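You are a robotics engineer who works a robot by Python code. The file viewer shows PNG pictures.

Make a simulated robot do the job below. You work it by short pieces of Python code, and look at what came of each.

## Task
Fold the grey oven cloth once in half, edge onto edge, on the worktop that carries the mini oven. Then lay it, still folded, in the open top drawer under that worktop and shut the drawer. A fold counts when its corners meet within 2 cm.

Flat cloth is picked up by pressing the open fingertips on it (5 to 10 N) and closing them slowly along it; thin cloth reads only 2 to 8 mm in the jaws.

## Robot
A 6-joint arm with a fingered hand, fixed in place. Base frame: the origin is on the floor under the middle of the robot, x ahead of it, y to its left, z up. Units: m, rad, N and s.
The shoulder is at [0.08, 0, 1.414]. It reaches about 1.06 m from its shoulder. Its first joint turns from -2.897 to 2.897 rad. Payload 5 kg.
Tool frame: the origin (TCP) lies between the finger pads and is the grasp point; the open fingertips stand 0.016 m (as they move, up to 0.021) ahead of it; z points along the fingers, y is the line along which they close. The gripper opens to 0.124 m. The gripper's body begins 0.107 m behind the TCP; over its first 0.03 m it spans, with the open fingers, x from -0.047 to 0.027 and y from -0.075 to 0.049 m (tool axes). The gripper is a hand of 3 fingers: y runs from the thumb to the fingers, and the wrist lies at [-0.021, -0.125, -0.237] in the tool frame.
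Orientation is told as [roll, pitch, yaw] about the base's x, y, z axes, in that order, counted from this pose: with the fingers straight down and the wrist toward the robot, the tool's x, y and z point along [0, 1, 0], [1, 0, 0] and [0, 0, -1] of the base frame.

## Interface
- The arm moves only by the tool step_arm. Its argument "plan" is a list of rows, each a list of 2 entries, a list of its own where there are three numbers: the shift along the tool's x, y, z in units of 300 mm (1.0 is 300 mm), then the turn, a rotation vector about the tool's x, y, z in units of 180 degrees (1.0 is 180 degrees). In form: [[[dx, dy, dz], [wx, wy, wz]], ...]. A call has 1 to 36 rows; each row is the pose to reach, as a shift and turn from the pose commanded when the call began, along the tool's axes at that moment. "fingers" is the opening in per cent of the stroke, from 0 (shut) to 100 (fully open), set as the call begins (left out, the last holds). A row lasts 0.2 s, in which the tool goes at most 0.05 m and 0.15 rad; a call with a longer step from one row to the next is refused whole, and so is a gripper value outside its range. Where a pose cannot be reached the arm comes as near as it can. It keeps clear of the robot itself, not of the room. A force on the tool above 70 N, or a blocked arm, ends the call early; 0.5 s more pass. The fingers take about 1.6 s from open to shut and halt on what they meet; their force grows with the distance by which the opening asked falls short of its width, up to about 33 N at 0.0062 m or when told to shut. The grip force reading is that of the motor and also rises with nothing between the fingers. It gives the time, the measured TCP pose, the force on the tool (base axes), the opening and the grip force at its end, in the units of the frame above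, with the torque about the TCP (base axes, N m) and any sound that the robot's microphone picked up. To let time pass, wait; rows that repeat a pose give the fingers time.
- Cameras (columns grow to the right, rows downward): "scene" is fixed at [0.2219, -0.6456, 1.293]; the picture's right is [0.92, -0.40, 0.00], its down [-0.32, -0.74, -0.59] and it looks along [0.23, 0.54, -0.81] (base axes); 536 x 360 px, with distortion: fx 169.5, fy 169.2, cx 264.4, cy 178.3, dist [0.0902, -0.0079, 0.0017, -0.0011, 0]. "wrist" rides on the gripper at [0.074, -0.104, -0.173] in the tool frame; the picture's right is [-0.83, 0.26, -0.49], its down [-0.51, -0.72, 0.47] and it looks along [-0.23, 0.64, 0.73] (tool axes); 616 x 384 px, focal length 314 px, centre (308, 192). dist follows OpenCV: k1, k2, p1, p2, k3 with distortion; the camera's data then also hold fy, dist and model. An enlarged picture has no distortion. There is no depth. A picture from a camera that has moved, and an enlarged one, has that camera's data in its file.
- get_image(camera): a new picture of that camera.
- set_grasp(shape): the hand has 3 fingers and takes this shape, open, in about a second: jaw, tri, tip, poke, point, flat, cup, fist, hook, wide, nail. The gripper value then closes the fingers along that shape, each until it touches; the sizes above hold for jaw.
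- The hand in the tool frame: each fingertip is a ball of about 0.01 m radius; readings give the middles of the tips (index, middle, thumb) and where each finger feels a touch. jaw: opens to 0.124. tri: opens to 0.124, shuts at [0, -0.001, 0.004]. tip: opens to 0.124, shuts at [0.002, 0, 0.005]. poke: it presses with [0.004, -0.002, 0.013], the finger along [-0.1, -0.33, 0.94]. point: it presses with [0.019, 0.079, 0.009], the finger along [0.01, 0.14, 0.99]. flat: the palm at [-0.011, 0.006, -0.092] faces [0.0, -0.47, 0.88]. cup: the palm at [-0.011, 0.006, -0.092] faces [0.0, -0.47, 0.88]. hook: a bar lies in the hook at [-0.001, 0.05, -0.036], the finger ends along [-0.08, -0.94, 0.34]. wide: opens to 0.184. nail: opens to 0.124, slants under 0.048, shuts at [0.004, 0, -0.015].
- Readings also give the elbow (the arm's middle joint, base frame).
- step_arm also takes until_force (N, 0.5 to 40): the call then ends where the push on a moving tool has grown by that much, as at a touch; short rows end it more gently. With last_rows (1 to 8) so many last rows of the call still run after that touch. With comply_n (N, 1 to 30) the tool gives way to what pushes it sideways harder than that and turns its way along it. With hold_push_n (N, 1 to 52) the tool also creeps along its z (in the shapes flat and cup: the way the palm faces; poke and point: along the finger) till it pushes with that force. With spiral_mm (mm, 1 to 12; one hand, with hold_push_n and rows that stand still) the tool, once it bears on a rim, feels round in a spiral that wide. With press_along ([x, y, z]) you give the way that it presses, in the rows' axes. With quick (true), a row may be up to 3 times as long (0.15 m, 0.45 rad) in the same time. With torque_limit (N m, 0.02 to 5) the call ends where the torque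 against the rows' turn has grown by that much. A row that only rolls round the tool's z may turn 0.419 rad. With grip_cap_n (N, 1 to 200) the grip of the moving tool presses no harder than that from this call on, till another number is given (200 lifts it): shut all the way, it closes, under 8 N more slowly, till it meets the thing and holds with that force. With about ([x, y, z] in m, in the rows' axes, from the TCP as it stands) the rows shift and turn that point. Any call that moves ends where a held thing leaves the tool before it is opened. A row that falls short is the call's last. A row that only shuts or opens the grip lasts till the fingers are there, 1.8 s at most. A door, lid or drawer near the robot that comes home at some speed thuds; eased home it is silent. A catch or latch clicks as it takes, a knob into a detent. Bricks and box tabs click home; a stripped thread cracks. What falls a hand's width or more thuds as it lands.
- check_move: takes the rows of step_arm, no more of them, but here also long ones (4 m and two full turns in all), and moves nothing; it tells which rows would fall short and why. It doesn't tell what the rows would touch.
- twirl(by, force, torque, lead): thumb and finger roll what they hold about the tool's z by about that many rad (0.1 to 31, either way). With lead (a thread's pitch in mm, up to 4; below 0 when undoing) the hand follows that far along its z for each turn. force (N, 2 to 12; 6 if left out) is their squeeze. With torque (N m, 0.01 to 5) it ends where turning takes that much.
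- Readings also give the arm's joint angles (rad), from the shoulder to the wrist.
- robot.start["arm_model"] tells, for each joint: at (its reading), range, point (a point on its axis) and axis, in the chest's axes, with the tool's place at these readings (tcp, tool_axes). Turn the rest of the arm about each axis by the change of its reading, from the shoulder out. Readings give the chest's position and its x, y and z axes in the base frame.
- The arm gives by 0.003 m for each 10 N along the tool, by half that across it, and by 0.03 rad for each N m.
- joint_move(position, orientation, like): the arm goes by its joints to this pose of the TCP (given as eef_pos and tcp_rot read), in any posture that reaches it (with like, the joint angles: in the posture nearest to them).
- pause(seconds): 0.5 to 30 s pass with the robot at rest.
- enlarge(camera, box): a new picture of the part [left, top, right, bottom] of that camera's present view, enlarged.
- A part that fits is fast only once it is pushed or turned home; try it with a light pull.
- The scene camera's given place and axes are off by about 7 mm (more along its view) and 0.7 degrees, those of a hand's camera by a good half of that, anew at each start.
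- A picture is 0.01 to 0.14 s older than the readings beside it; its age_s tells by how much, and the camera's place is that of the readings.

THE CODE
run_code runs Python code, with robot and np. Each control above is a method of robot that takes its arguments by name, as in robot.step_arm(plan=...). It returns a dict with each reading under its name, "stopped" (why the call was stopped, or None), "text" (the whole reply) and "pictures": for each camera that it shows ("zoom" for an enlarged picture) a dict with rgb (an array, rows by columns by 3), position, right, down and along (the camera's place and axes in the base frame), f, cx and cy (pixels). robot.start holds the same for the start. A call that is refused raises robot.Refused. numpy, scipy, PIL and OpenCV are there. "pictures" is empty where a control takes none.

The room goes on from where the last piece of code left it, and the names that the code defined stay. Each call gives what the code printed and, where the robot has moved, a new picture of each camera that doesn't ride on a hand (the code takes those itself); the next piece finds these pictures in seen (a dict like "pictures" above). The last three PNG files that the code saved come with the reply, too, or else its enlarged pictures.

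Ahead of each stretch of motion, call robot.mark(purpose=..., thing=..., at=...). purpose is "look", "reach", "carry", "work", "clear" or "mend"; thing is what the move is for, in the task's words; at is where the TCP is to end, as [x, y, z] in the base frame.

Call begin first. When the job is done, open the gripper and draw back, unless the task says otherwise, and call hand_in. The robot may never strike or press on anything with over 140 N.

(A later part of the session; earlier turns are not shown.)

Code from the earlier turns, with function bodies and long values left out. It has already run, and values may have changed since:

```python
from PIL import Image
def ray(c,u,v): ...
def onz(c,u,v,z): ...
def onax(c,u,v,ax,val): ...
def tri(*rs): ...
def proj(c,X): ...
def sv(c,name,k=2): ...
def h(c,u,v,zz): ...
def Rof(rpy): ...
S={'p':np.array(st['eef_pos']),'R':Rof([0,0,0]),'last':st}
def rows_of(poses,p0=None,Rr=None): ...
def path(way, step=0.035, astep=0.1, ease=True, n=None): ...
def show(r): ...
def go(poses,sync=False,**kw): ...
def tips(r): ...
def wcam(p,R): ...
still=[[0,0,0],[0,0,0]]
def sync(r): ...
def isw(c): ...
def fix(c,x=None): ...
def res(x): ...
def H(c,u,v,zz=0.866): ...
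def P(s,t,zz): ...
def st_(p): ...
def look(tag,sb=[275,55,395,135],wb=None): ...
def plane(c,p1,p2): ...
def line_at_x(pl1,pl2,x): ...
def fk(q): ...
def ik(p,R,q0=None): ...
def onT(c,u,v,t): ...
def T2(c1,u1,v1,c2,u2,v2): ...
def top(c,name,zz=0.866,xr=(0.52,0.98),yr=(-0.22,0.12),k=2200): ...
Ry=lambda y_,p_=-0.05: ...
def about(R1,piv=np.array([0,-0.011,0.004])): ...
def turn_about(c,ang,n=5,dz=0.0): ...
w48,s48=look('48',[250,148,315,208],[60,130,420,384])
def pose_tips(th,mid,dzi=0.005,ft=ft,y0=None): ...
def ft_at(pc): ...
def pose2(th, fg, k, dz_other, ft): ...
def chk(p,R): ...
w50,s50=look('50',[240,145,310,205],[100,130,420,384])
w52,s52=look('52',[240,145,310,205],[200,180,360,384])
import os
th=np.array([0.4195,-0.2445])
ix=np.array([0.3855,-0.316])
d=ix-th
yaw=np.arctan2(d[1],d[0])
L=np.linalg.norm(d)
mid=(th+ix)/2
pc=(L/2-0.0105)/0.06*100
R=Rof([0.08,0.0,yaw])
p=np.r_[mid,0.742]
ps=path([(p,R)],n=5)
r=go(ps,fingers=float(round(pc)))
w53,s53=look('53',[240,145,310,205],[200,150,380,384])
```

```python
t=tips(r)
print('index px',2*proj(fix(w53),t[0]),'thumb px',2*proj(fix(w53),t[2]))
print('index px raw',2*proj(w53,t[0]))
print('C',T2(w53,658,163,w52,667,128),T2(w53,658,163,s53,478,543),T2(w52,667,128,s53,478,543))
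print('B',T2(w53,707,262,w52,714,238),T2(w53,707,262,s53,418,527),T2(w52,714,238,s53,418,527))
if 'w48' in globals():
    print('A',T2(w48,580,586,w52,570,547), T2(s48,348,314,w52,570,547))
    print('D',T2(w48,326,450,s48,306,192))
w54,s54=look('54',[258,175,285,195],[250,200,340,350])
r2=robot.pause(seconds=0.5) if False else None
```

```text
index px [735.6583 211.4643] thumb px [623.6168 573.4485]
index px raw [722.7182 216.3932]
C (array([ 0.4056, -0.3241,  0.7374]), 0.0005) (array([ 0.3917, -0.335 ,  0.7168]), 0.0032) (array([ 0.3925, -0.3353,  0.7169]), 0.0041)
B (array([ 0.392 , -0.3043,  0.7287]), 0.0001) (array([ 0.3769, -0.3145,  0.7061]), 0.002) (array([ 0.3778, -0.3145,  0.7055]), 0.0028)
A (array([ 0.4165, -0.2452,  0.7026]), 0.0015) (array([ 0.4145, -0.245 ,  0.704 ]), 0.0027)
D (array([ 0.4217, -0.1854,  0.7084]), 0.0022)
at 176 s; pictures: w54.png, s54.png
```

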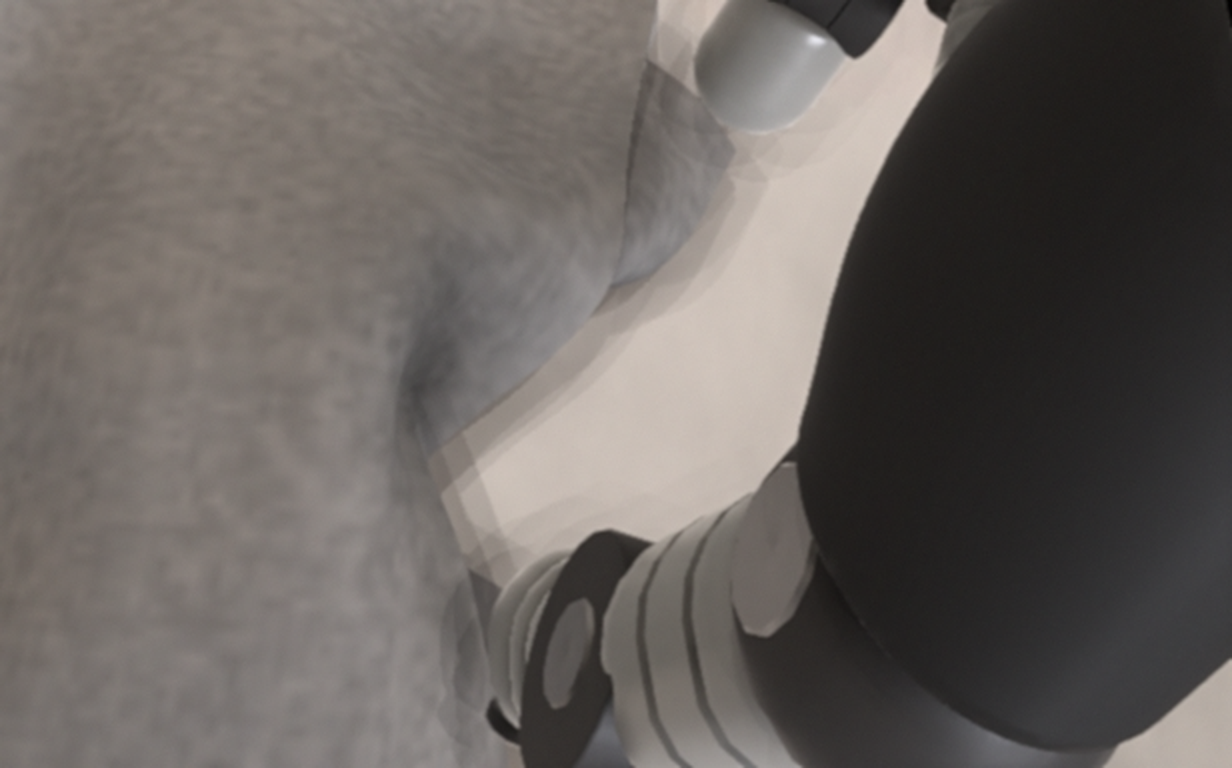

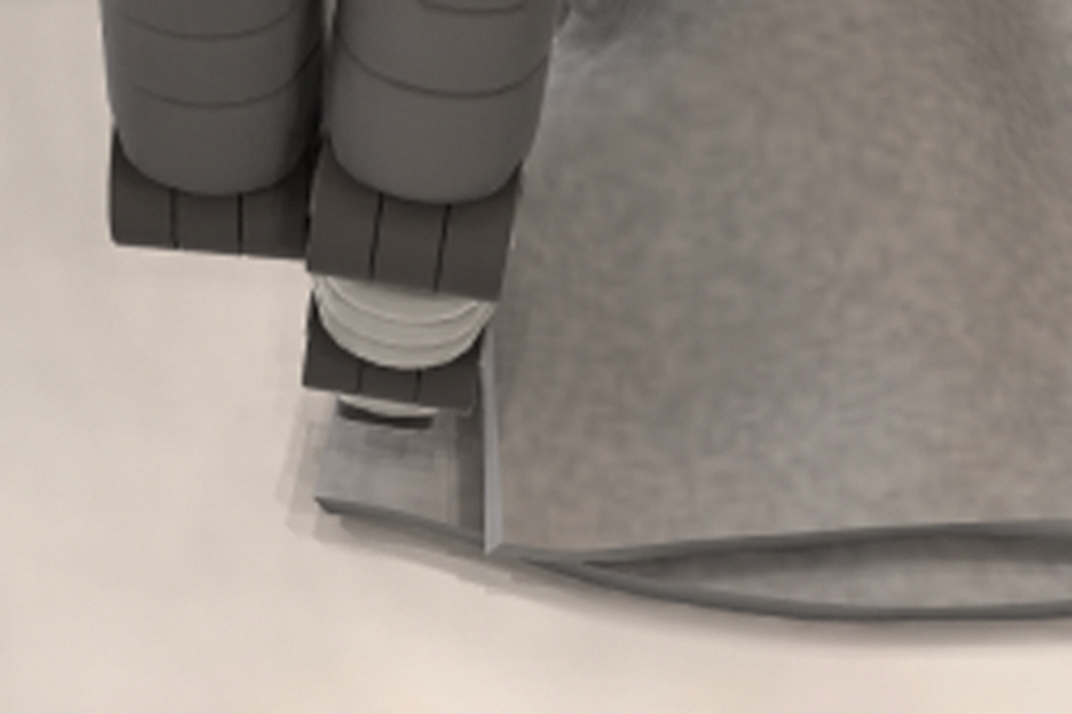

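```python
rr=robot.get_image(camera='wrist');print(rr['text'])
print([k for k in rr])
if 'fingertips' in rr: print(np.round(tips(rr),4))
```

```text
taken
['stopped', 'text', 'taken', 'pictures']
at 176 s; pictures: none, as the robot has not moved
```

```python
R=Rof([0.08,0.004,-2.012]);p0=S['p'].copy()
p1=p0+np.array([-0.002,-0.0032,-0.010])
ps=[(p1,R)]+[(p1+np.array([0,0,-0.003*k]),R) for k in range(1,6)]
r=go(ps,until_force=3.5)
print(np.round(tips(r),4))
w55,s55=look('55',[250,160,295,195],[230,170,360,370])
```

```text
{'stopped': "stopped in row 6: the force on the tool changed by as much as was asked; the commanded pose now lies on the row's line, as far along as the tool got", 'clock': 177.9, 'eef_pos': [0.4016, -0.2818, 0.7227], 'tcp_rot': [0.084, 0.002, -2.013], 'wrist_force': [0.1, -0.4, 1.7], 'moment': [-0.04, 0.04, -0.01], 'grip_width': 0.0595, 'finger_force': 0.0, 'shape': 'tip', 'fingertips': [[0.0002, 0.0405, 0.0046], [-0.0125, -0.0043, -0.0566], [0.0003, -0.0408, 0.0043]], 'joint angles': [0.424, -0.091, 0.0, 1.663, -0.646, -1.515, 1.634], 'elbow': [0.0828, 0.0017, 0.9983], "joints allow a turn about the tool's z of": [1.047, -3.84], 'stopped in row 6': "the force on the tool changed by as much as was asked; the commanded pose now lies on the row's line, as far along as the tool got"}
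[[ 0.3848 -0.3186  0.7181]
 [ 0.3878 -0.2707  0.7781]
 [ 0.4197 -0.2452  0.7185]]
at 178 s; pictures: scene, w55.png, s55.png
```

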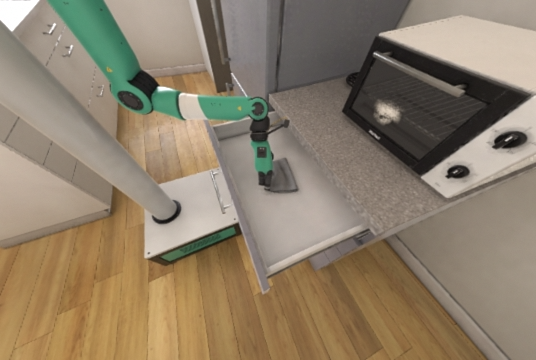

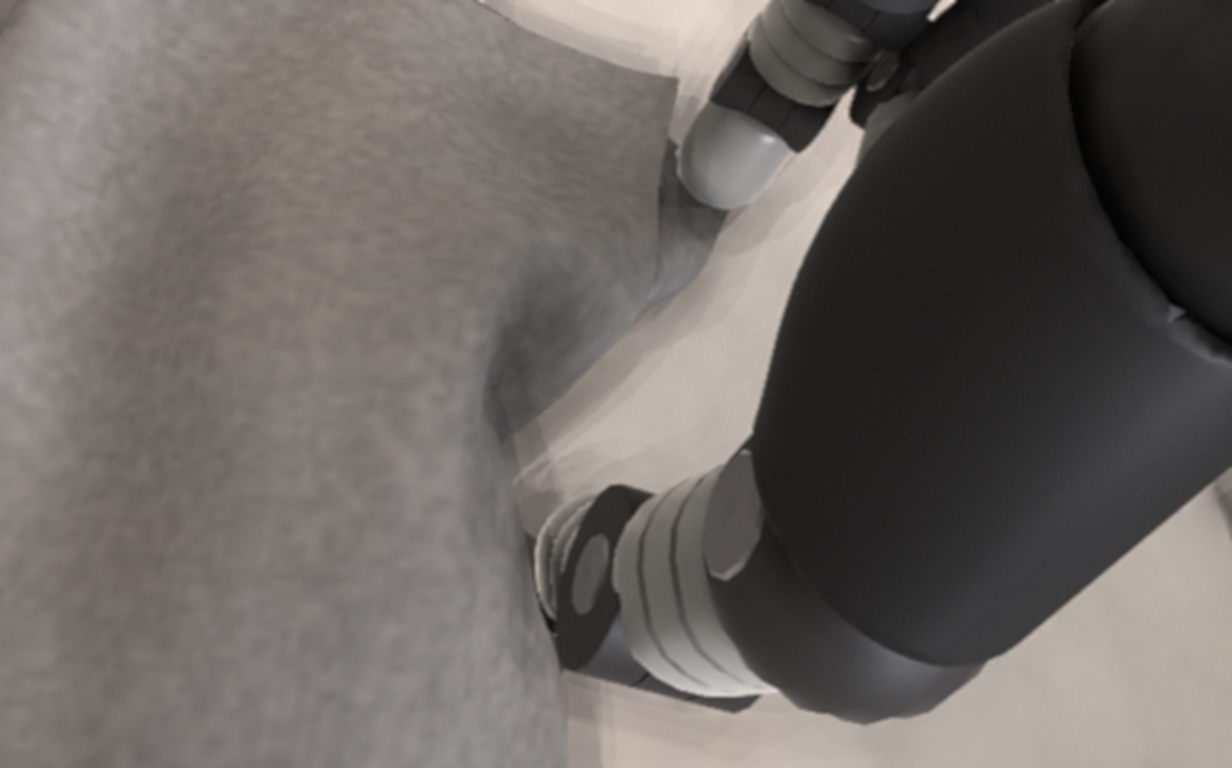

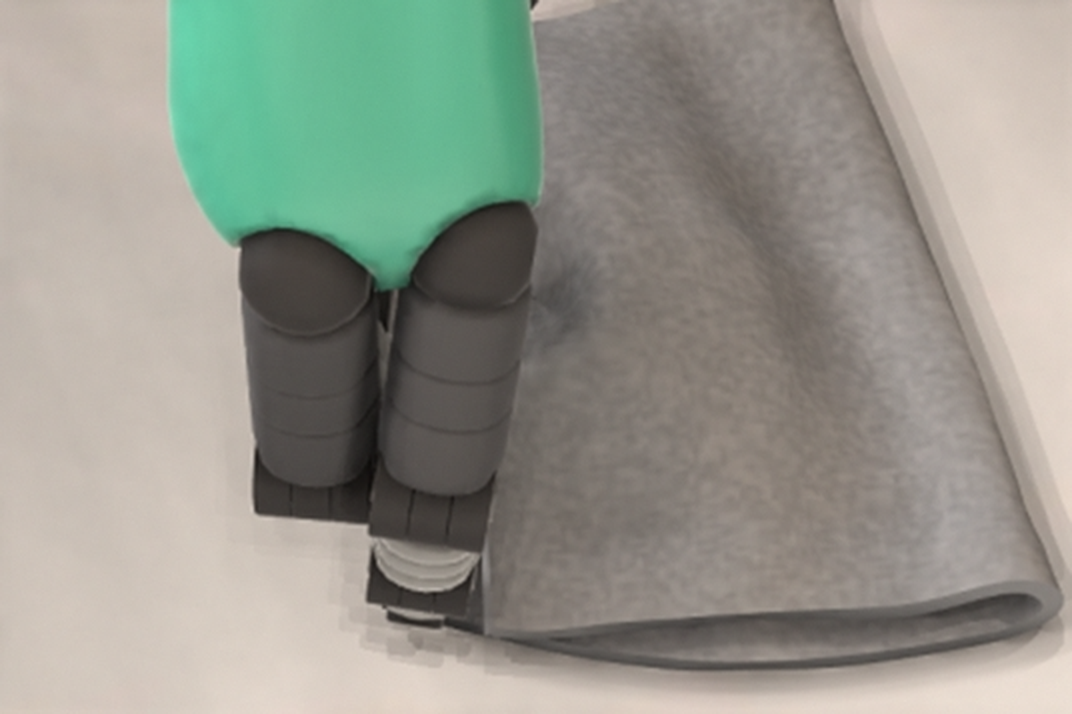

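```python
r=robot.step_arm(plan=[still]*3,hold_push_n=4.5);sync(r);S['last']=r;show(r)
print(np.round(tips(r),4))
```

```text
{'stopped': None, 'clock': 178.7, 'eef_pos': [0.4018, -0.2821, 0.7222], 'tcp_rot': [0.084, 0.0, -2.011], 'wrist_force': [-0.8, 0.5, 4.8], 'mean force': [0.06, 0.16, 3.14], 'moment': [-0.12, 0.02, -0.04], 'grip_width': 0.0593, 'finger_force': 0.1, 'shape': 'tip', 'fingertips': [[0.0, 0.039, 0.005], [-0.0125, -0.0043, -0.0566], [0.0003, -0.0408, 0.0043]], 'joint angles': [0.424, -0.091, 0.0, 1.662, -0.646, -1.513, 1.634], 'elbow': [0.0828, 0.0017, 0.9983], "joints allow a turn about the tool's z of": [1.047, -3.84]}
{'stopped': None, 'clock': 178.7, 'eef_pos': [0.4018, -0.2821, 0.7222], 'tcp_rot': [0.084, 0.0, -2.011], 'wrist_force': [-0.8, 0.5, 4.8], 'mean force': [0.06, 0.16, 3.14], 'moment': [-0.12, 0.02, -0.04], 'grip_width': 0.0593, 'finger_force': 0.1, 'shape': 'tip', 'fingertips': [[0.0, 0.039, 0.005], [-0.0125, -0.0043, -0.0566], [0.0003, -0.0408, 0.0043]], 'joint angles': [0.424, -0.091, 0.0, 1.662, -0.646, -1.513, 1.634], 'elbow': [0.0828, 0.0017, 0.9983], "joints allow a turn about the tool's z of": [1.047, -3.84]}
[[ 0.3856 -0.3176  0.7172]
 [ 0.3881 -0.2709  0.7776]
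 [ 0.4198 -0.2455  0.7179]]
at 179 s; pictures: scene
```

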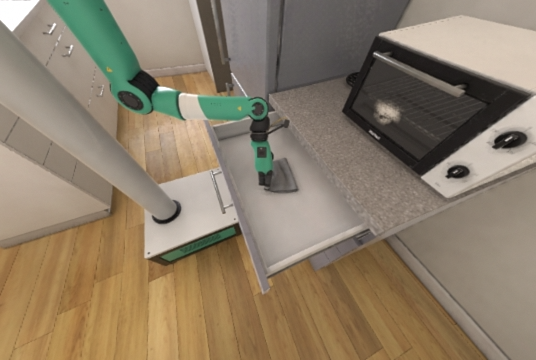

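```python
R=Rof([0.084,-0.014,-2.011]);p=S['p'].copy()
r=go([(p,R)]*3,hold_push_n=4.5)
print(np.round(tips(r),4));print(r['text'][-300:])
```

```text
{'stopped': None, 'clock': 179.4, 'eef_pos': [0.402, -0.2819, 0.7222], 'tcp_rot': [0.084, -0.005, -2.012], 'wrist_force': [0.0, 0.6, 5.1], 'mean force': [-0.8, 0.42, 4.18], 'moment': [0.09, 0.01, 0.03], 'grip_width': 0.0596, 'finger_force': 0.0, 'shape': 'tip', 'fingertips': [[0.0, 0.039, 0.005], [-0.0125, -0.0043, -0.0566], [0.0003, -0.0408, 0.0043]], 'joint angles': [0.419, -0.091, 0.0, 1.658, -0.654, -1.513, 1.641], 'elbow': [0.0828, 0.0017, 0.9983], "joints allow a turn about the tool's z of": [1.047, -3.84]}
[[ 0.3857 -0.3174  0.7174]
 [ 0.3884 -0.2704  0.7775]
 [ 0.42   -0.2453  0.7177]]
.0003, -0.0408, 0.0043]]
joint angles: [0.419, -0.091, 0.0, 1.658, -0.654, -1.513, 1.641]
elbow: [0.0828, 0.0017, 0.9983]
joints allow a turn about the tool's z of: [1.047, -3.84]
chest position: [-0.0006, -0.0008, 1.4135]
chest axes: [[1.0, -0.0002, 0.0001], [0.0002, 1.0, 0.0], [-0.0001, 0.0, 1.0]]
at 179 s; pictures: scene
```

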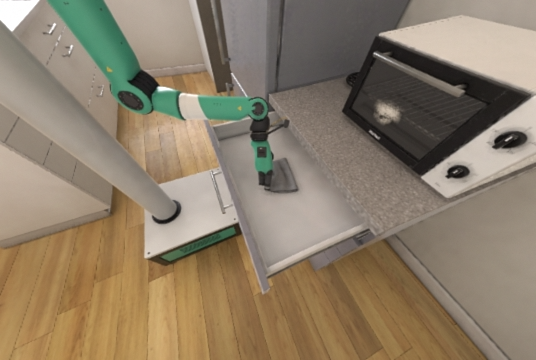

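```python
p0=S['p'].copy();y0=-2.012;y1=-1.775
p1=np.array([0.3935,-0.2615,p0[2]-0.0013])
ps=[]
for u in (0.2,0.45,0.7,0.9,1,1):
    ps.append((p0+(p1-p0)*u,Rof([0.084,-0.005,y0+(y1-y0)*u])))
ps+=[(p1+np.array([-0.002,0,0.016]),ps[-1][1]),(p1+np.array([-0.008,0,0.04]),ps[-1][1])]
print(robot.check_move(plan=rows_of(ps))['text'])
robot.mark(purpose='mend',thing='grey oven cloth',at=ps[-1][0].tolist())
r=go(ps,fingers=100,hold_push_n=4.5)
print(np.round(tips(r),4))
w56,s56=look('56',[240,145,310,205],[130,130,420,384])
```

```text
every row is in reach
fingertips at the last pose, as now bent (base frame): [[0.377, -0.3, 0.754], [0.37, -0.254, 0.814], [0.394, -0.221, 0.755]]
{'stopped': None, 'clock': 181.6, 'eef_pos': [0.385, -0.2623, 0.7464], 'tcp_rot': [0.079, -0.008, -1.778], 'wrist_force': [-0.2, -0.4, 0.9], 'moment': [-0.01, -0.04, 0.0], 'grip_width': 0.1199, 'finger_force': 0.2, 'shape': 'tip', 'fingertips': [[0.0007, 0.0697, 0.0041], [-0.0125, -0.0043, -0.0566], [-0.0004, -0.0723, 0.0028]], 'joint angles': [0.417, -0.215, 0.0, 1.841, -0.63, -1.426, 1.415], 'elbow': [0.0313, 0.0197, 0.998], "joints allow a turn about the tool's z of": [1.047, -3.142]}
[[ 0.3717 -0.3307  0.7429]
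 [ 0.3694 -0.2542  0.8018]
 [ 0.3997 -0.1915  0.743 ]]
at 182 s; pictures: scene, w56.png, s56.png
```

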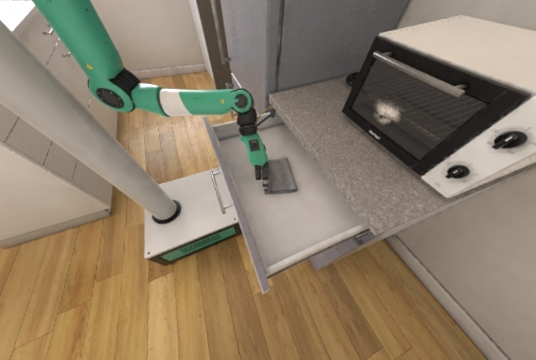

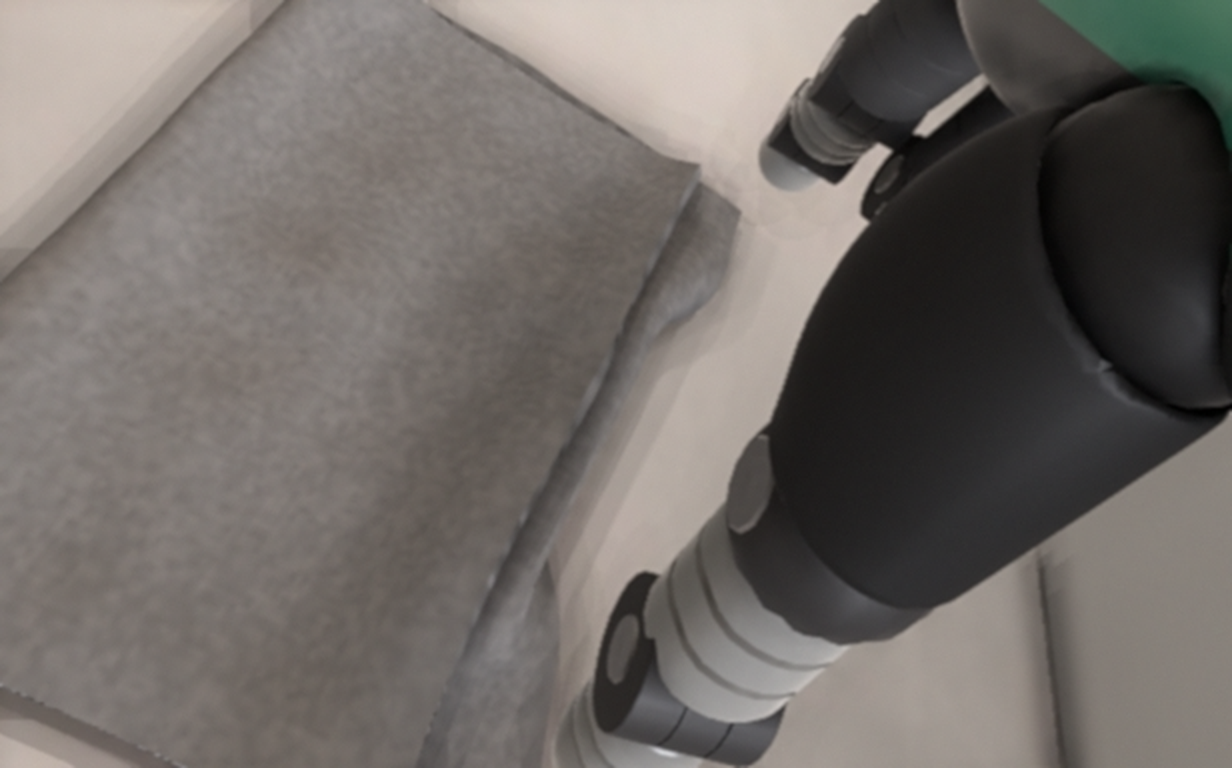

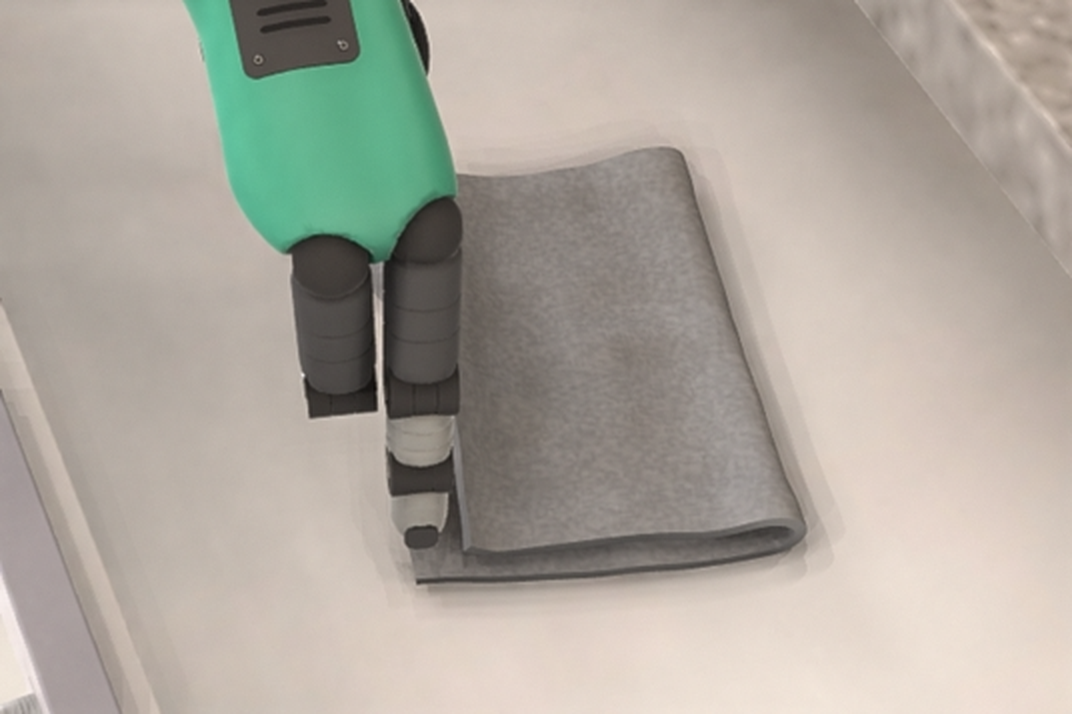

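```python
B=T2(w56,741,212,s56,416,580);C=T2(w56,699,164,s56,466,549)
print('B',B,'C',C,np.linalg.norm(B[0]-C[0]))
w57,s57=look('57',[258,150,300,200])
top(w57,'t57.png',0.708,(0.33,0.56),(-0.40,-0.13),3500);
```

```text
B (array([ 0.369 , -0.3341,  0.7064]), 0.0029) C (array([ 0.3875, -0.336 ,  0.7182]), 0.0039) 0.02206866425163419
at 182 s; pictures: w57.png, s57.png, t57.png
```

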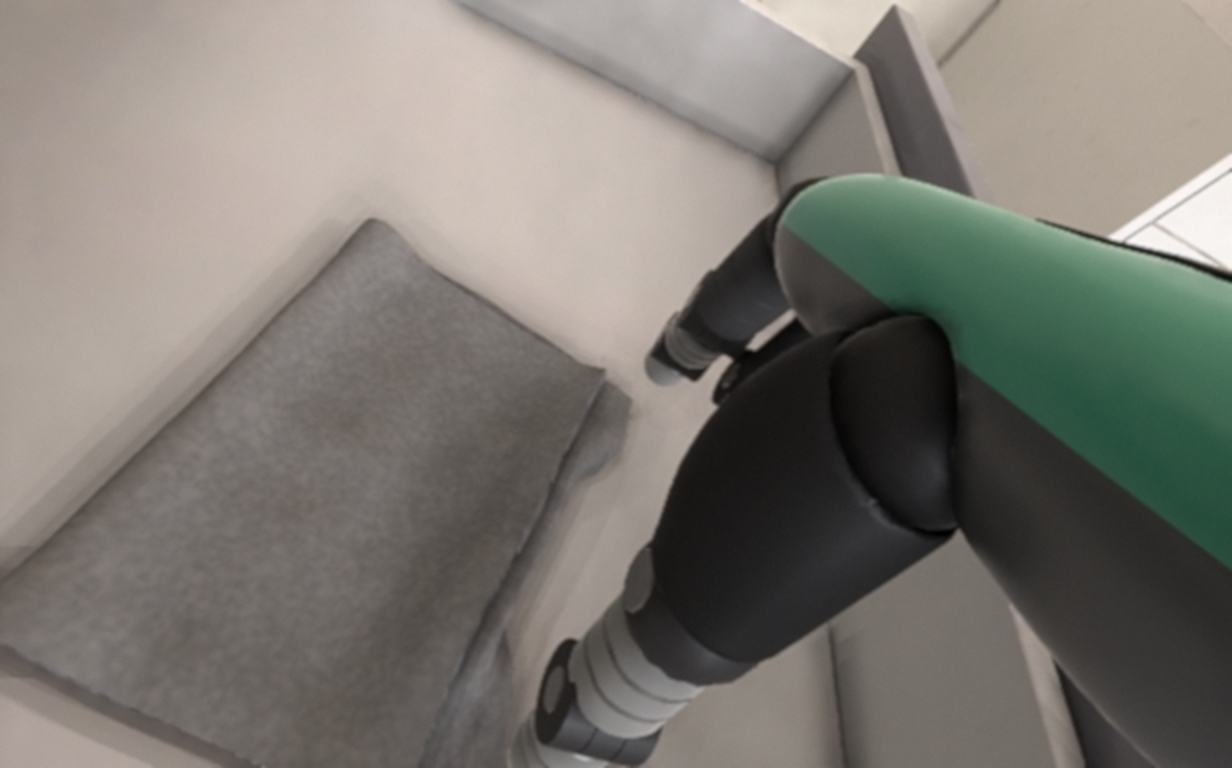

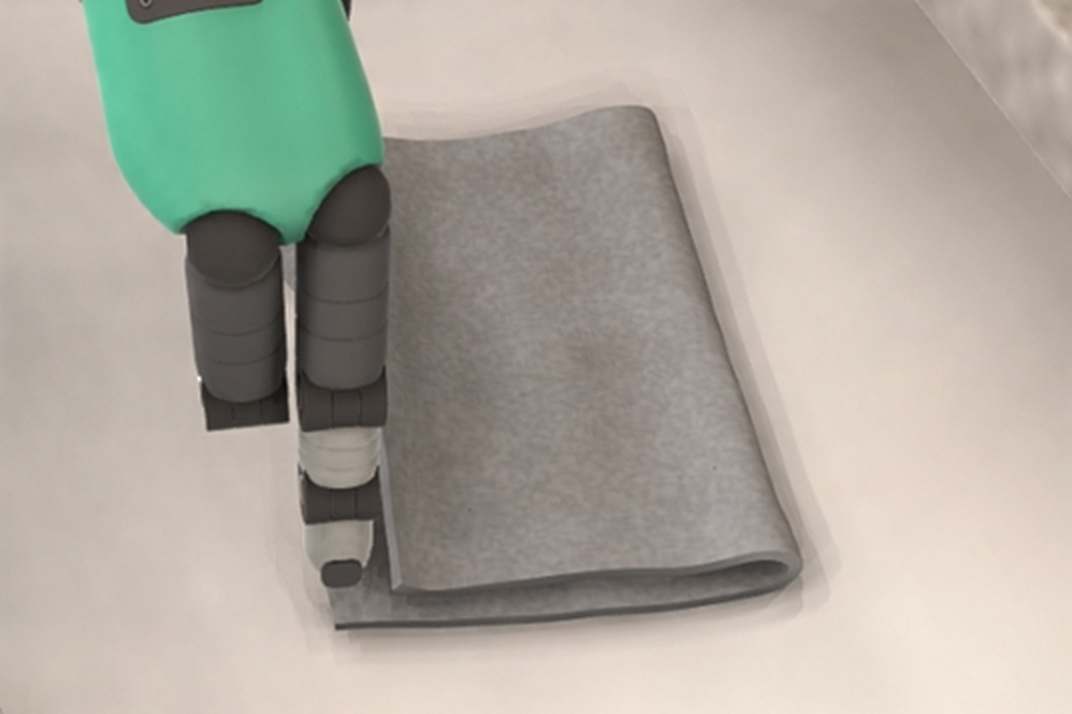

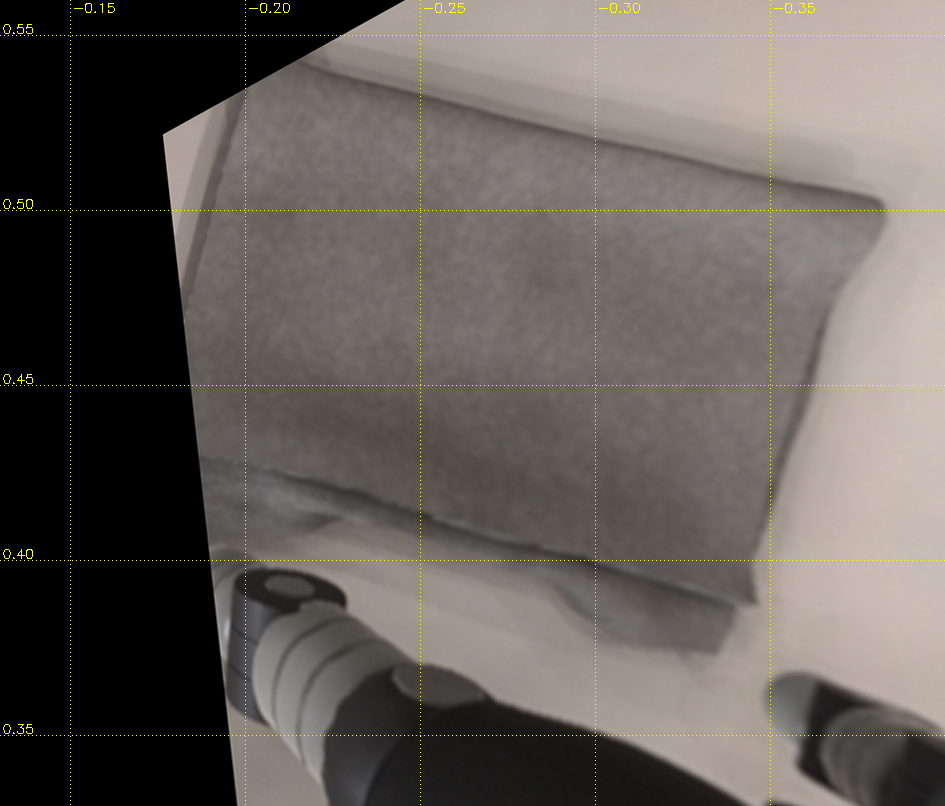

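```python
w58,s58=look('58',[262,165,284,197],[190,230,330,384])
ims=[Image.open(f's{k}.png').resize((536,357)) for k in (38,39,40,41,42,43,44,45,46) if os.path.exists(f's{k}.png')]
W=Image.new('RGB',(536*3,357*3))
for i,im in enumerate(ims): W.paste(im,((i%3)*536,(i//3)*357))
W.save('old.png');print(len(ims))
```

```text
9
at 182 s; pictures: w58.png, s58.png, old.png
```

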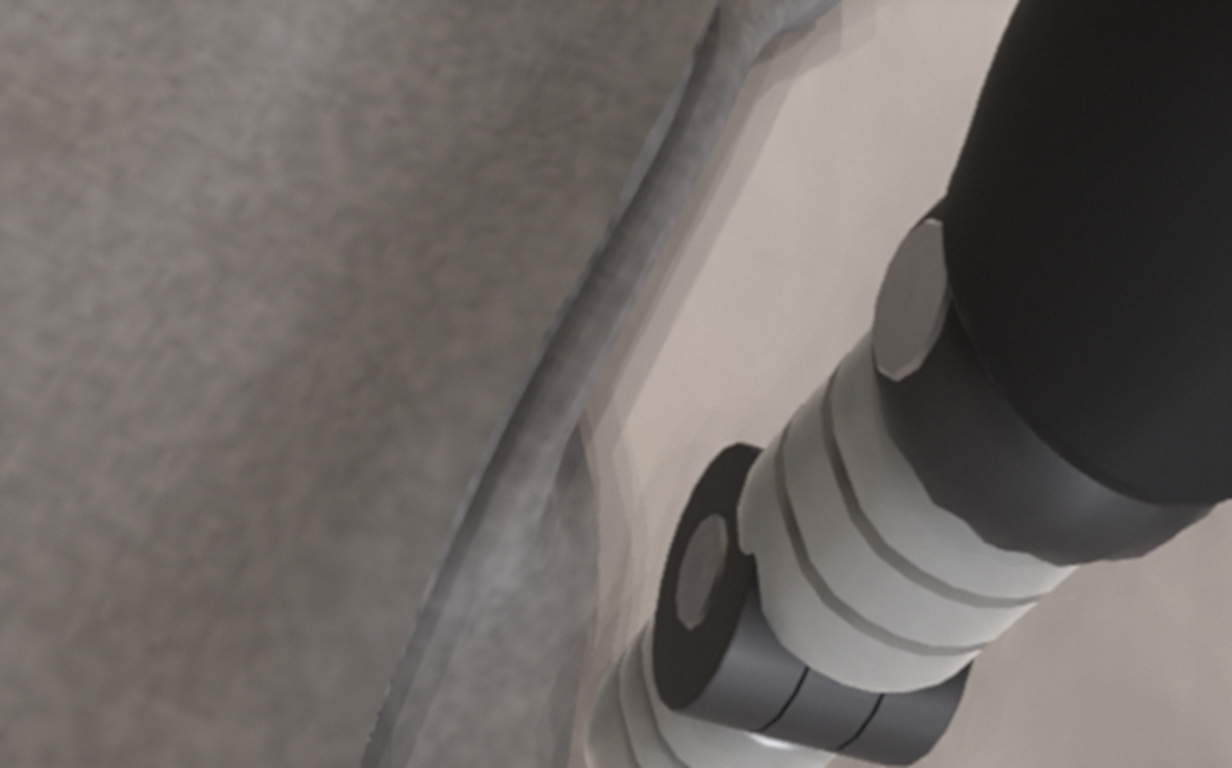

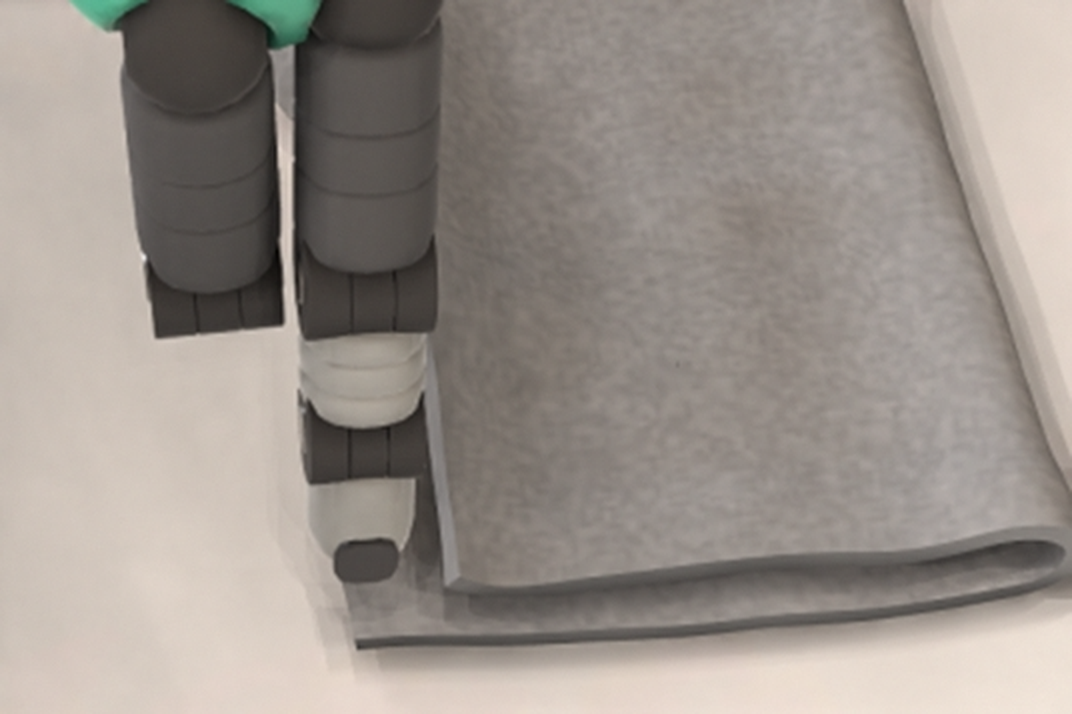

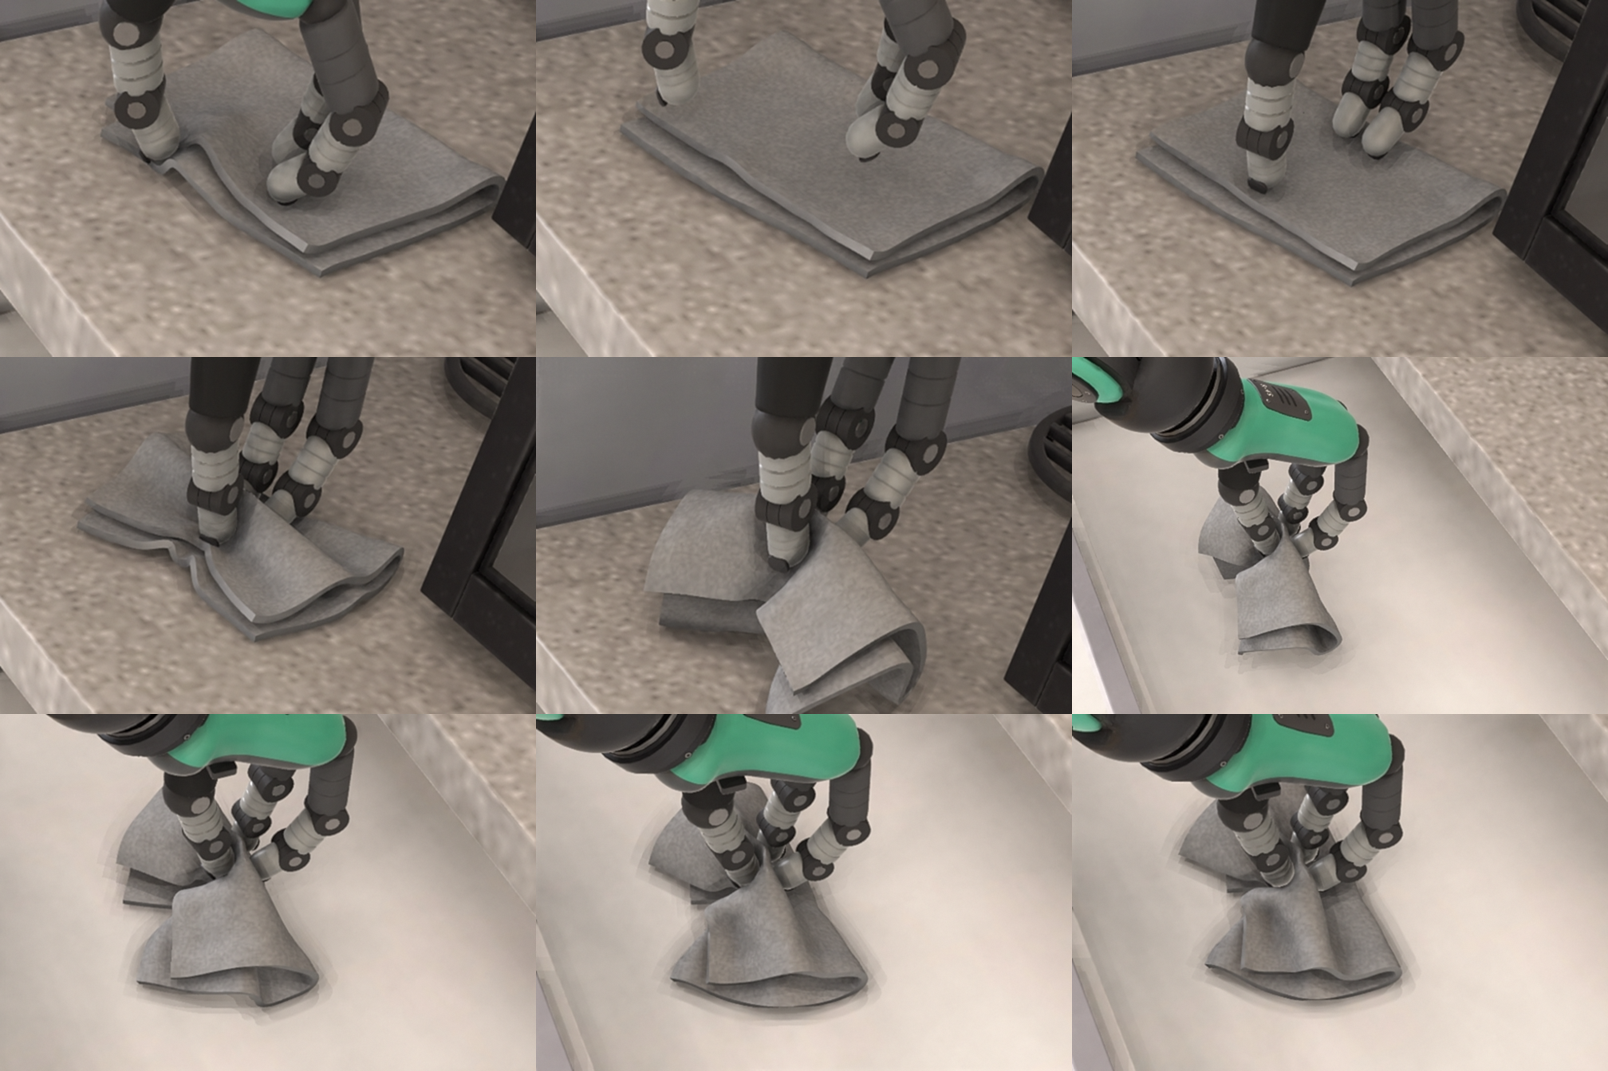

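```python
p=np.array([0.385,-0.175,0.80]);R=Rof([0.0,0.0,-1.70])
ps=path([(p,R)])
print(robot.check_move(plan=rows_of(ps))['text'])
q,e=ik(p,R);print(q,e,fk(q)[2] if len(fk(q))>2 else '')
```

```text
every row is in reach
fingertips at the last pose, as now bent (base frame): [[0.377, -0.244, 0.796], [0.374, -0.169, 0.856], [0.395, -0.103, 0.798]]
[ 0.1572 -0.2499  0.      2.0247 -0.6535 -1.7167  1.4251] 2.2326178656796447e-11 [[ 0.0795 -0.0008  1.5204]
 [ 0.0795 -0.0008  1.4137]
 [ 0.0491  0.004   1.293 ]
 [ 0.0161  0.0092  1.0017]
 [ 0.1379 -0.0102  0.9869]
 [ 0.38   -0.0485  1.0375]
 [ 0.3745 -0.0903  0.9816]]
at 182 s; pictures: scene
```

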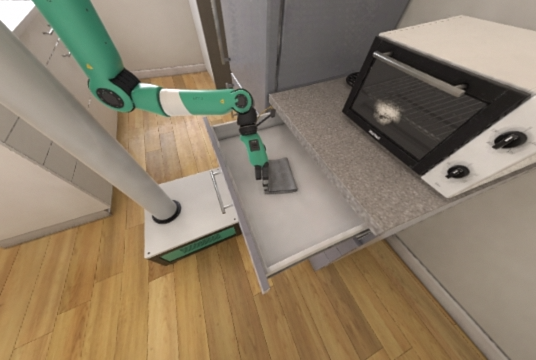

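```python
p=np.array([0.395,-0.185,0.84]);R=Rof([0.0,0.0,-1.75])
ps=path([(p,R)])
print(robot.check_move(plan=rows_of(ps))['text'])
robot.mark(purpose='look',thing='grey oven cloth',at=p.tolist())
r=go(ps)
w59,s59=look('59',[255,150,303,198],[130,120,370,330])
```

```text
every row is in reach
fingertips at the last pose, as now bent (base frame): [[0.383, -0.253, 0.836], [0.384, -0.178, 0.896], [0.408, -0.113, 0.838]]
{'stopped': None, 'clock': 183.1, 'eef_pos': [0.397, -0.1833, 0.8411], 'tcp_rot': [0.005, -0.003, -1.75], 'wrist_force': [-0.8, 0.3, 0.0], 'moment': [0.03, -0.03, 0.02], 'grip_width': 0.1131, 'finger_force': 0.1, 'shape': 'tip', 'fingertips': [[-0.0001, 0.0703, 0.0029], [-0.0125, -0.0043, -0.0566], [-0.0004, -0.0723, 0.0028]], 'joint angles': [0.175, -0.192, 0.0, 2.084, -0.675, -1.826, 1.379], 'elbow': [0.0402, 0.0075, 0.9967], "joints allow a turn about the tool's z of": [0.175, -0.349]}
at 184 s; pictures: scene, w59.png, s59.png
```

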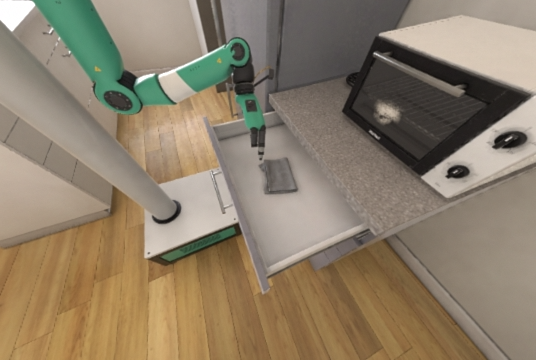

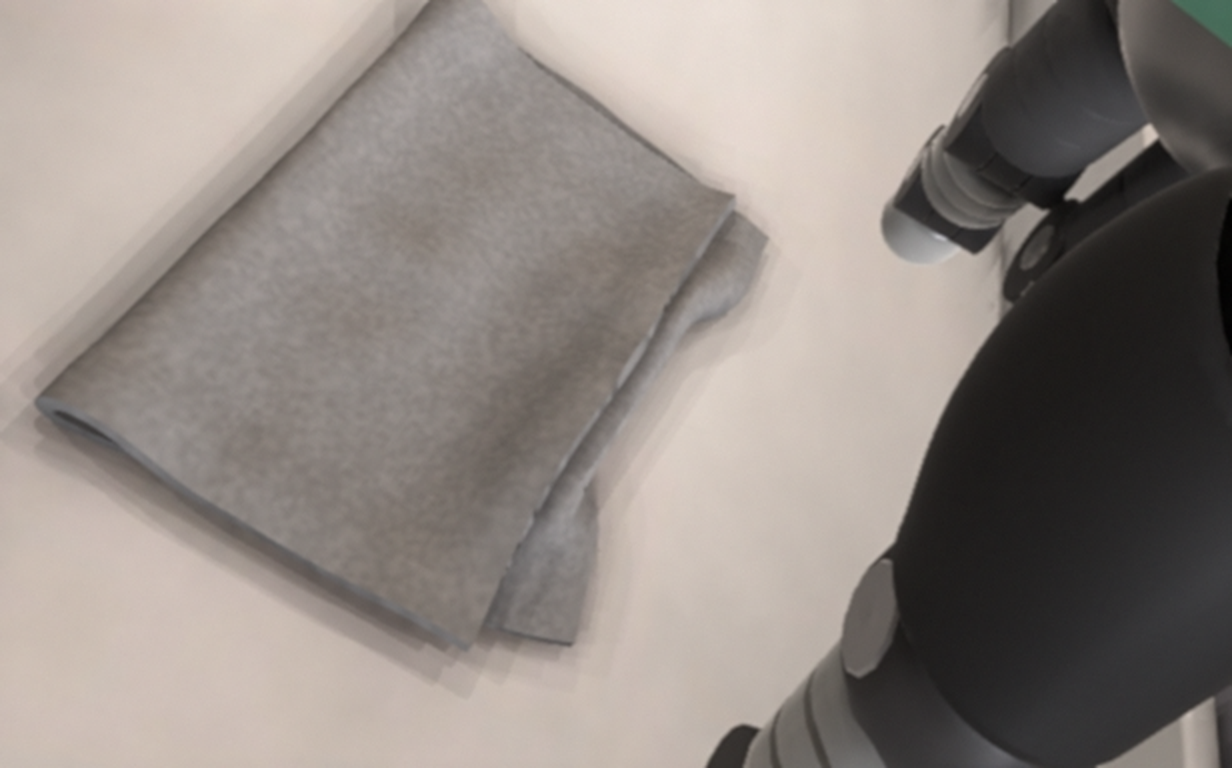

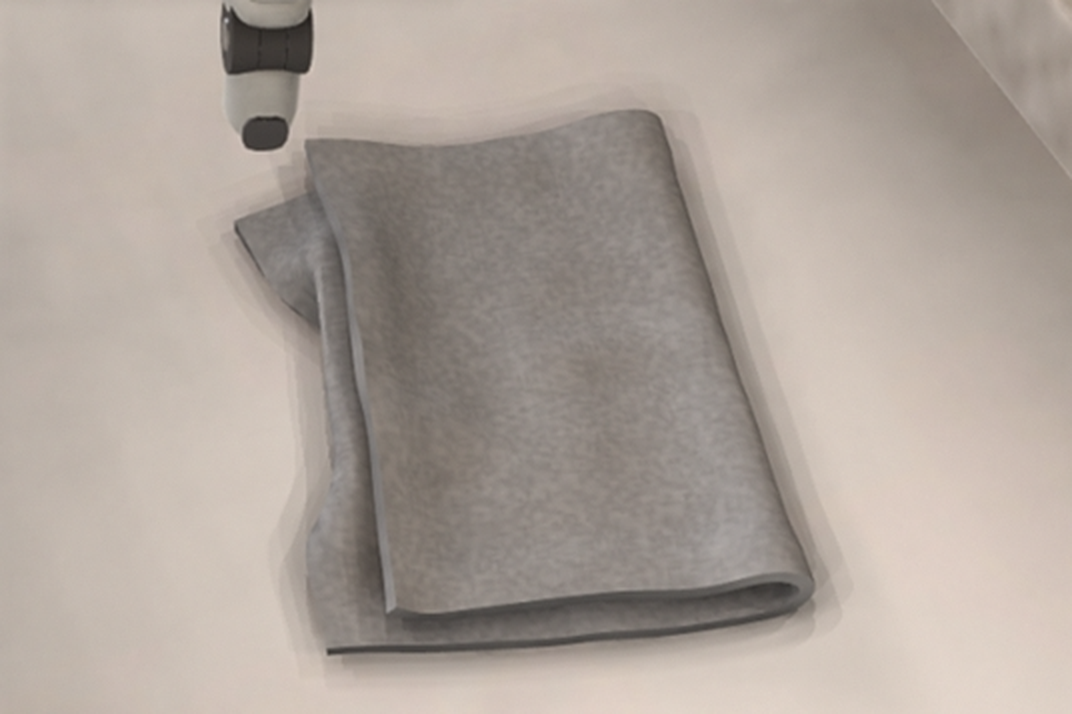

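```python
P={}
for nm,(a,b,c,d) in dict(A=(574,643,235,224),D=(468,645,306,140),B=(769,237,328,650),C=(735,194,391,606),FL=(37,402,657,114)).items():
    P[nm],e=T2(w59,a,b,s59,c,d);print(nm,np.round(P[nm],4),e)
print('AD',np.linalg.norm(P['A']-P['D']),'BC',np.linalg.norm(P['B']-P['C']),'AB',np.linalg.norm(P['A']-P['B']),'CD',np.linalg.norm(P['C']-P['D']))
w60,s60=look('60',[258,158,280,192],[205,160,305,305])
top(w59,'t59.png',0.708,(0.33,0.56),(-0.40,-0.13),3500);
```

```text
A [ 0.4026 -0.1835  0.7063] 0.0037
D [ 0.4315 -0.172   0.7211] 0.004
B [ 0.3695 -0.3348  0.7075] 0.0034
C [ 0.3884 -0.3356  0.7201] 0.0042
FL [ 0.5388 -0.2001  0.7183] 0.0036
AD 0.034453228107348945 BC 0.02277580067809866 AB 0.15490864723359943 CD 0.1692265357555949
at 186 s; pictures: w60.png, s60.png, t59.png
```

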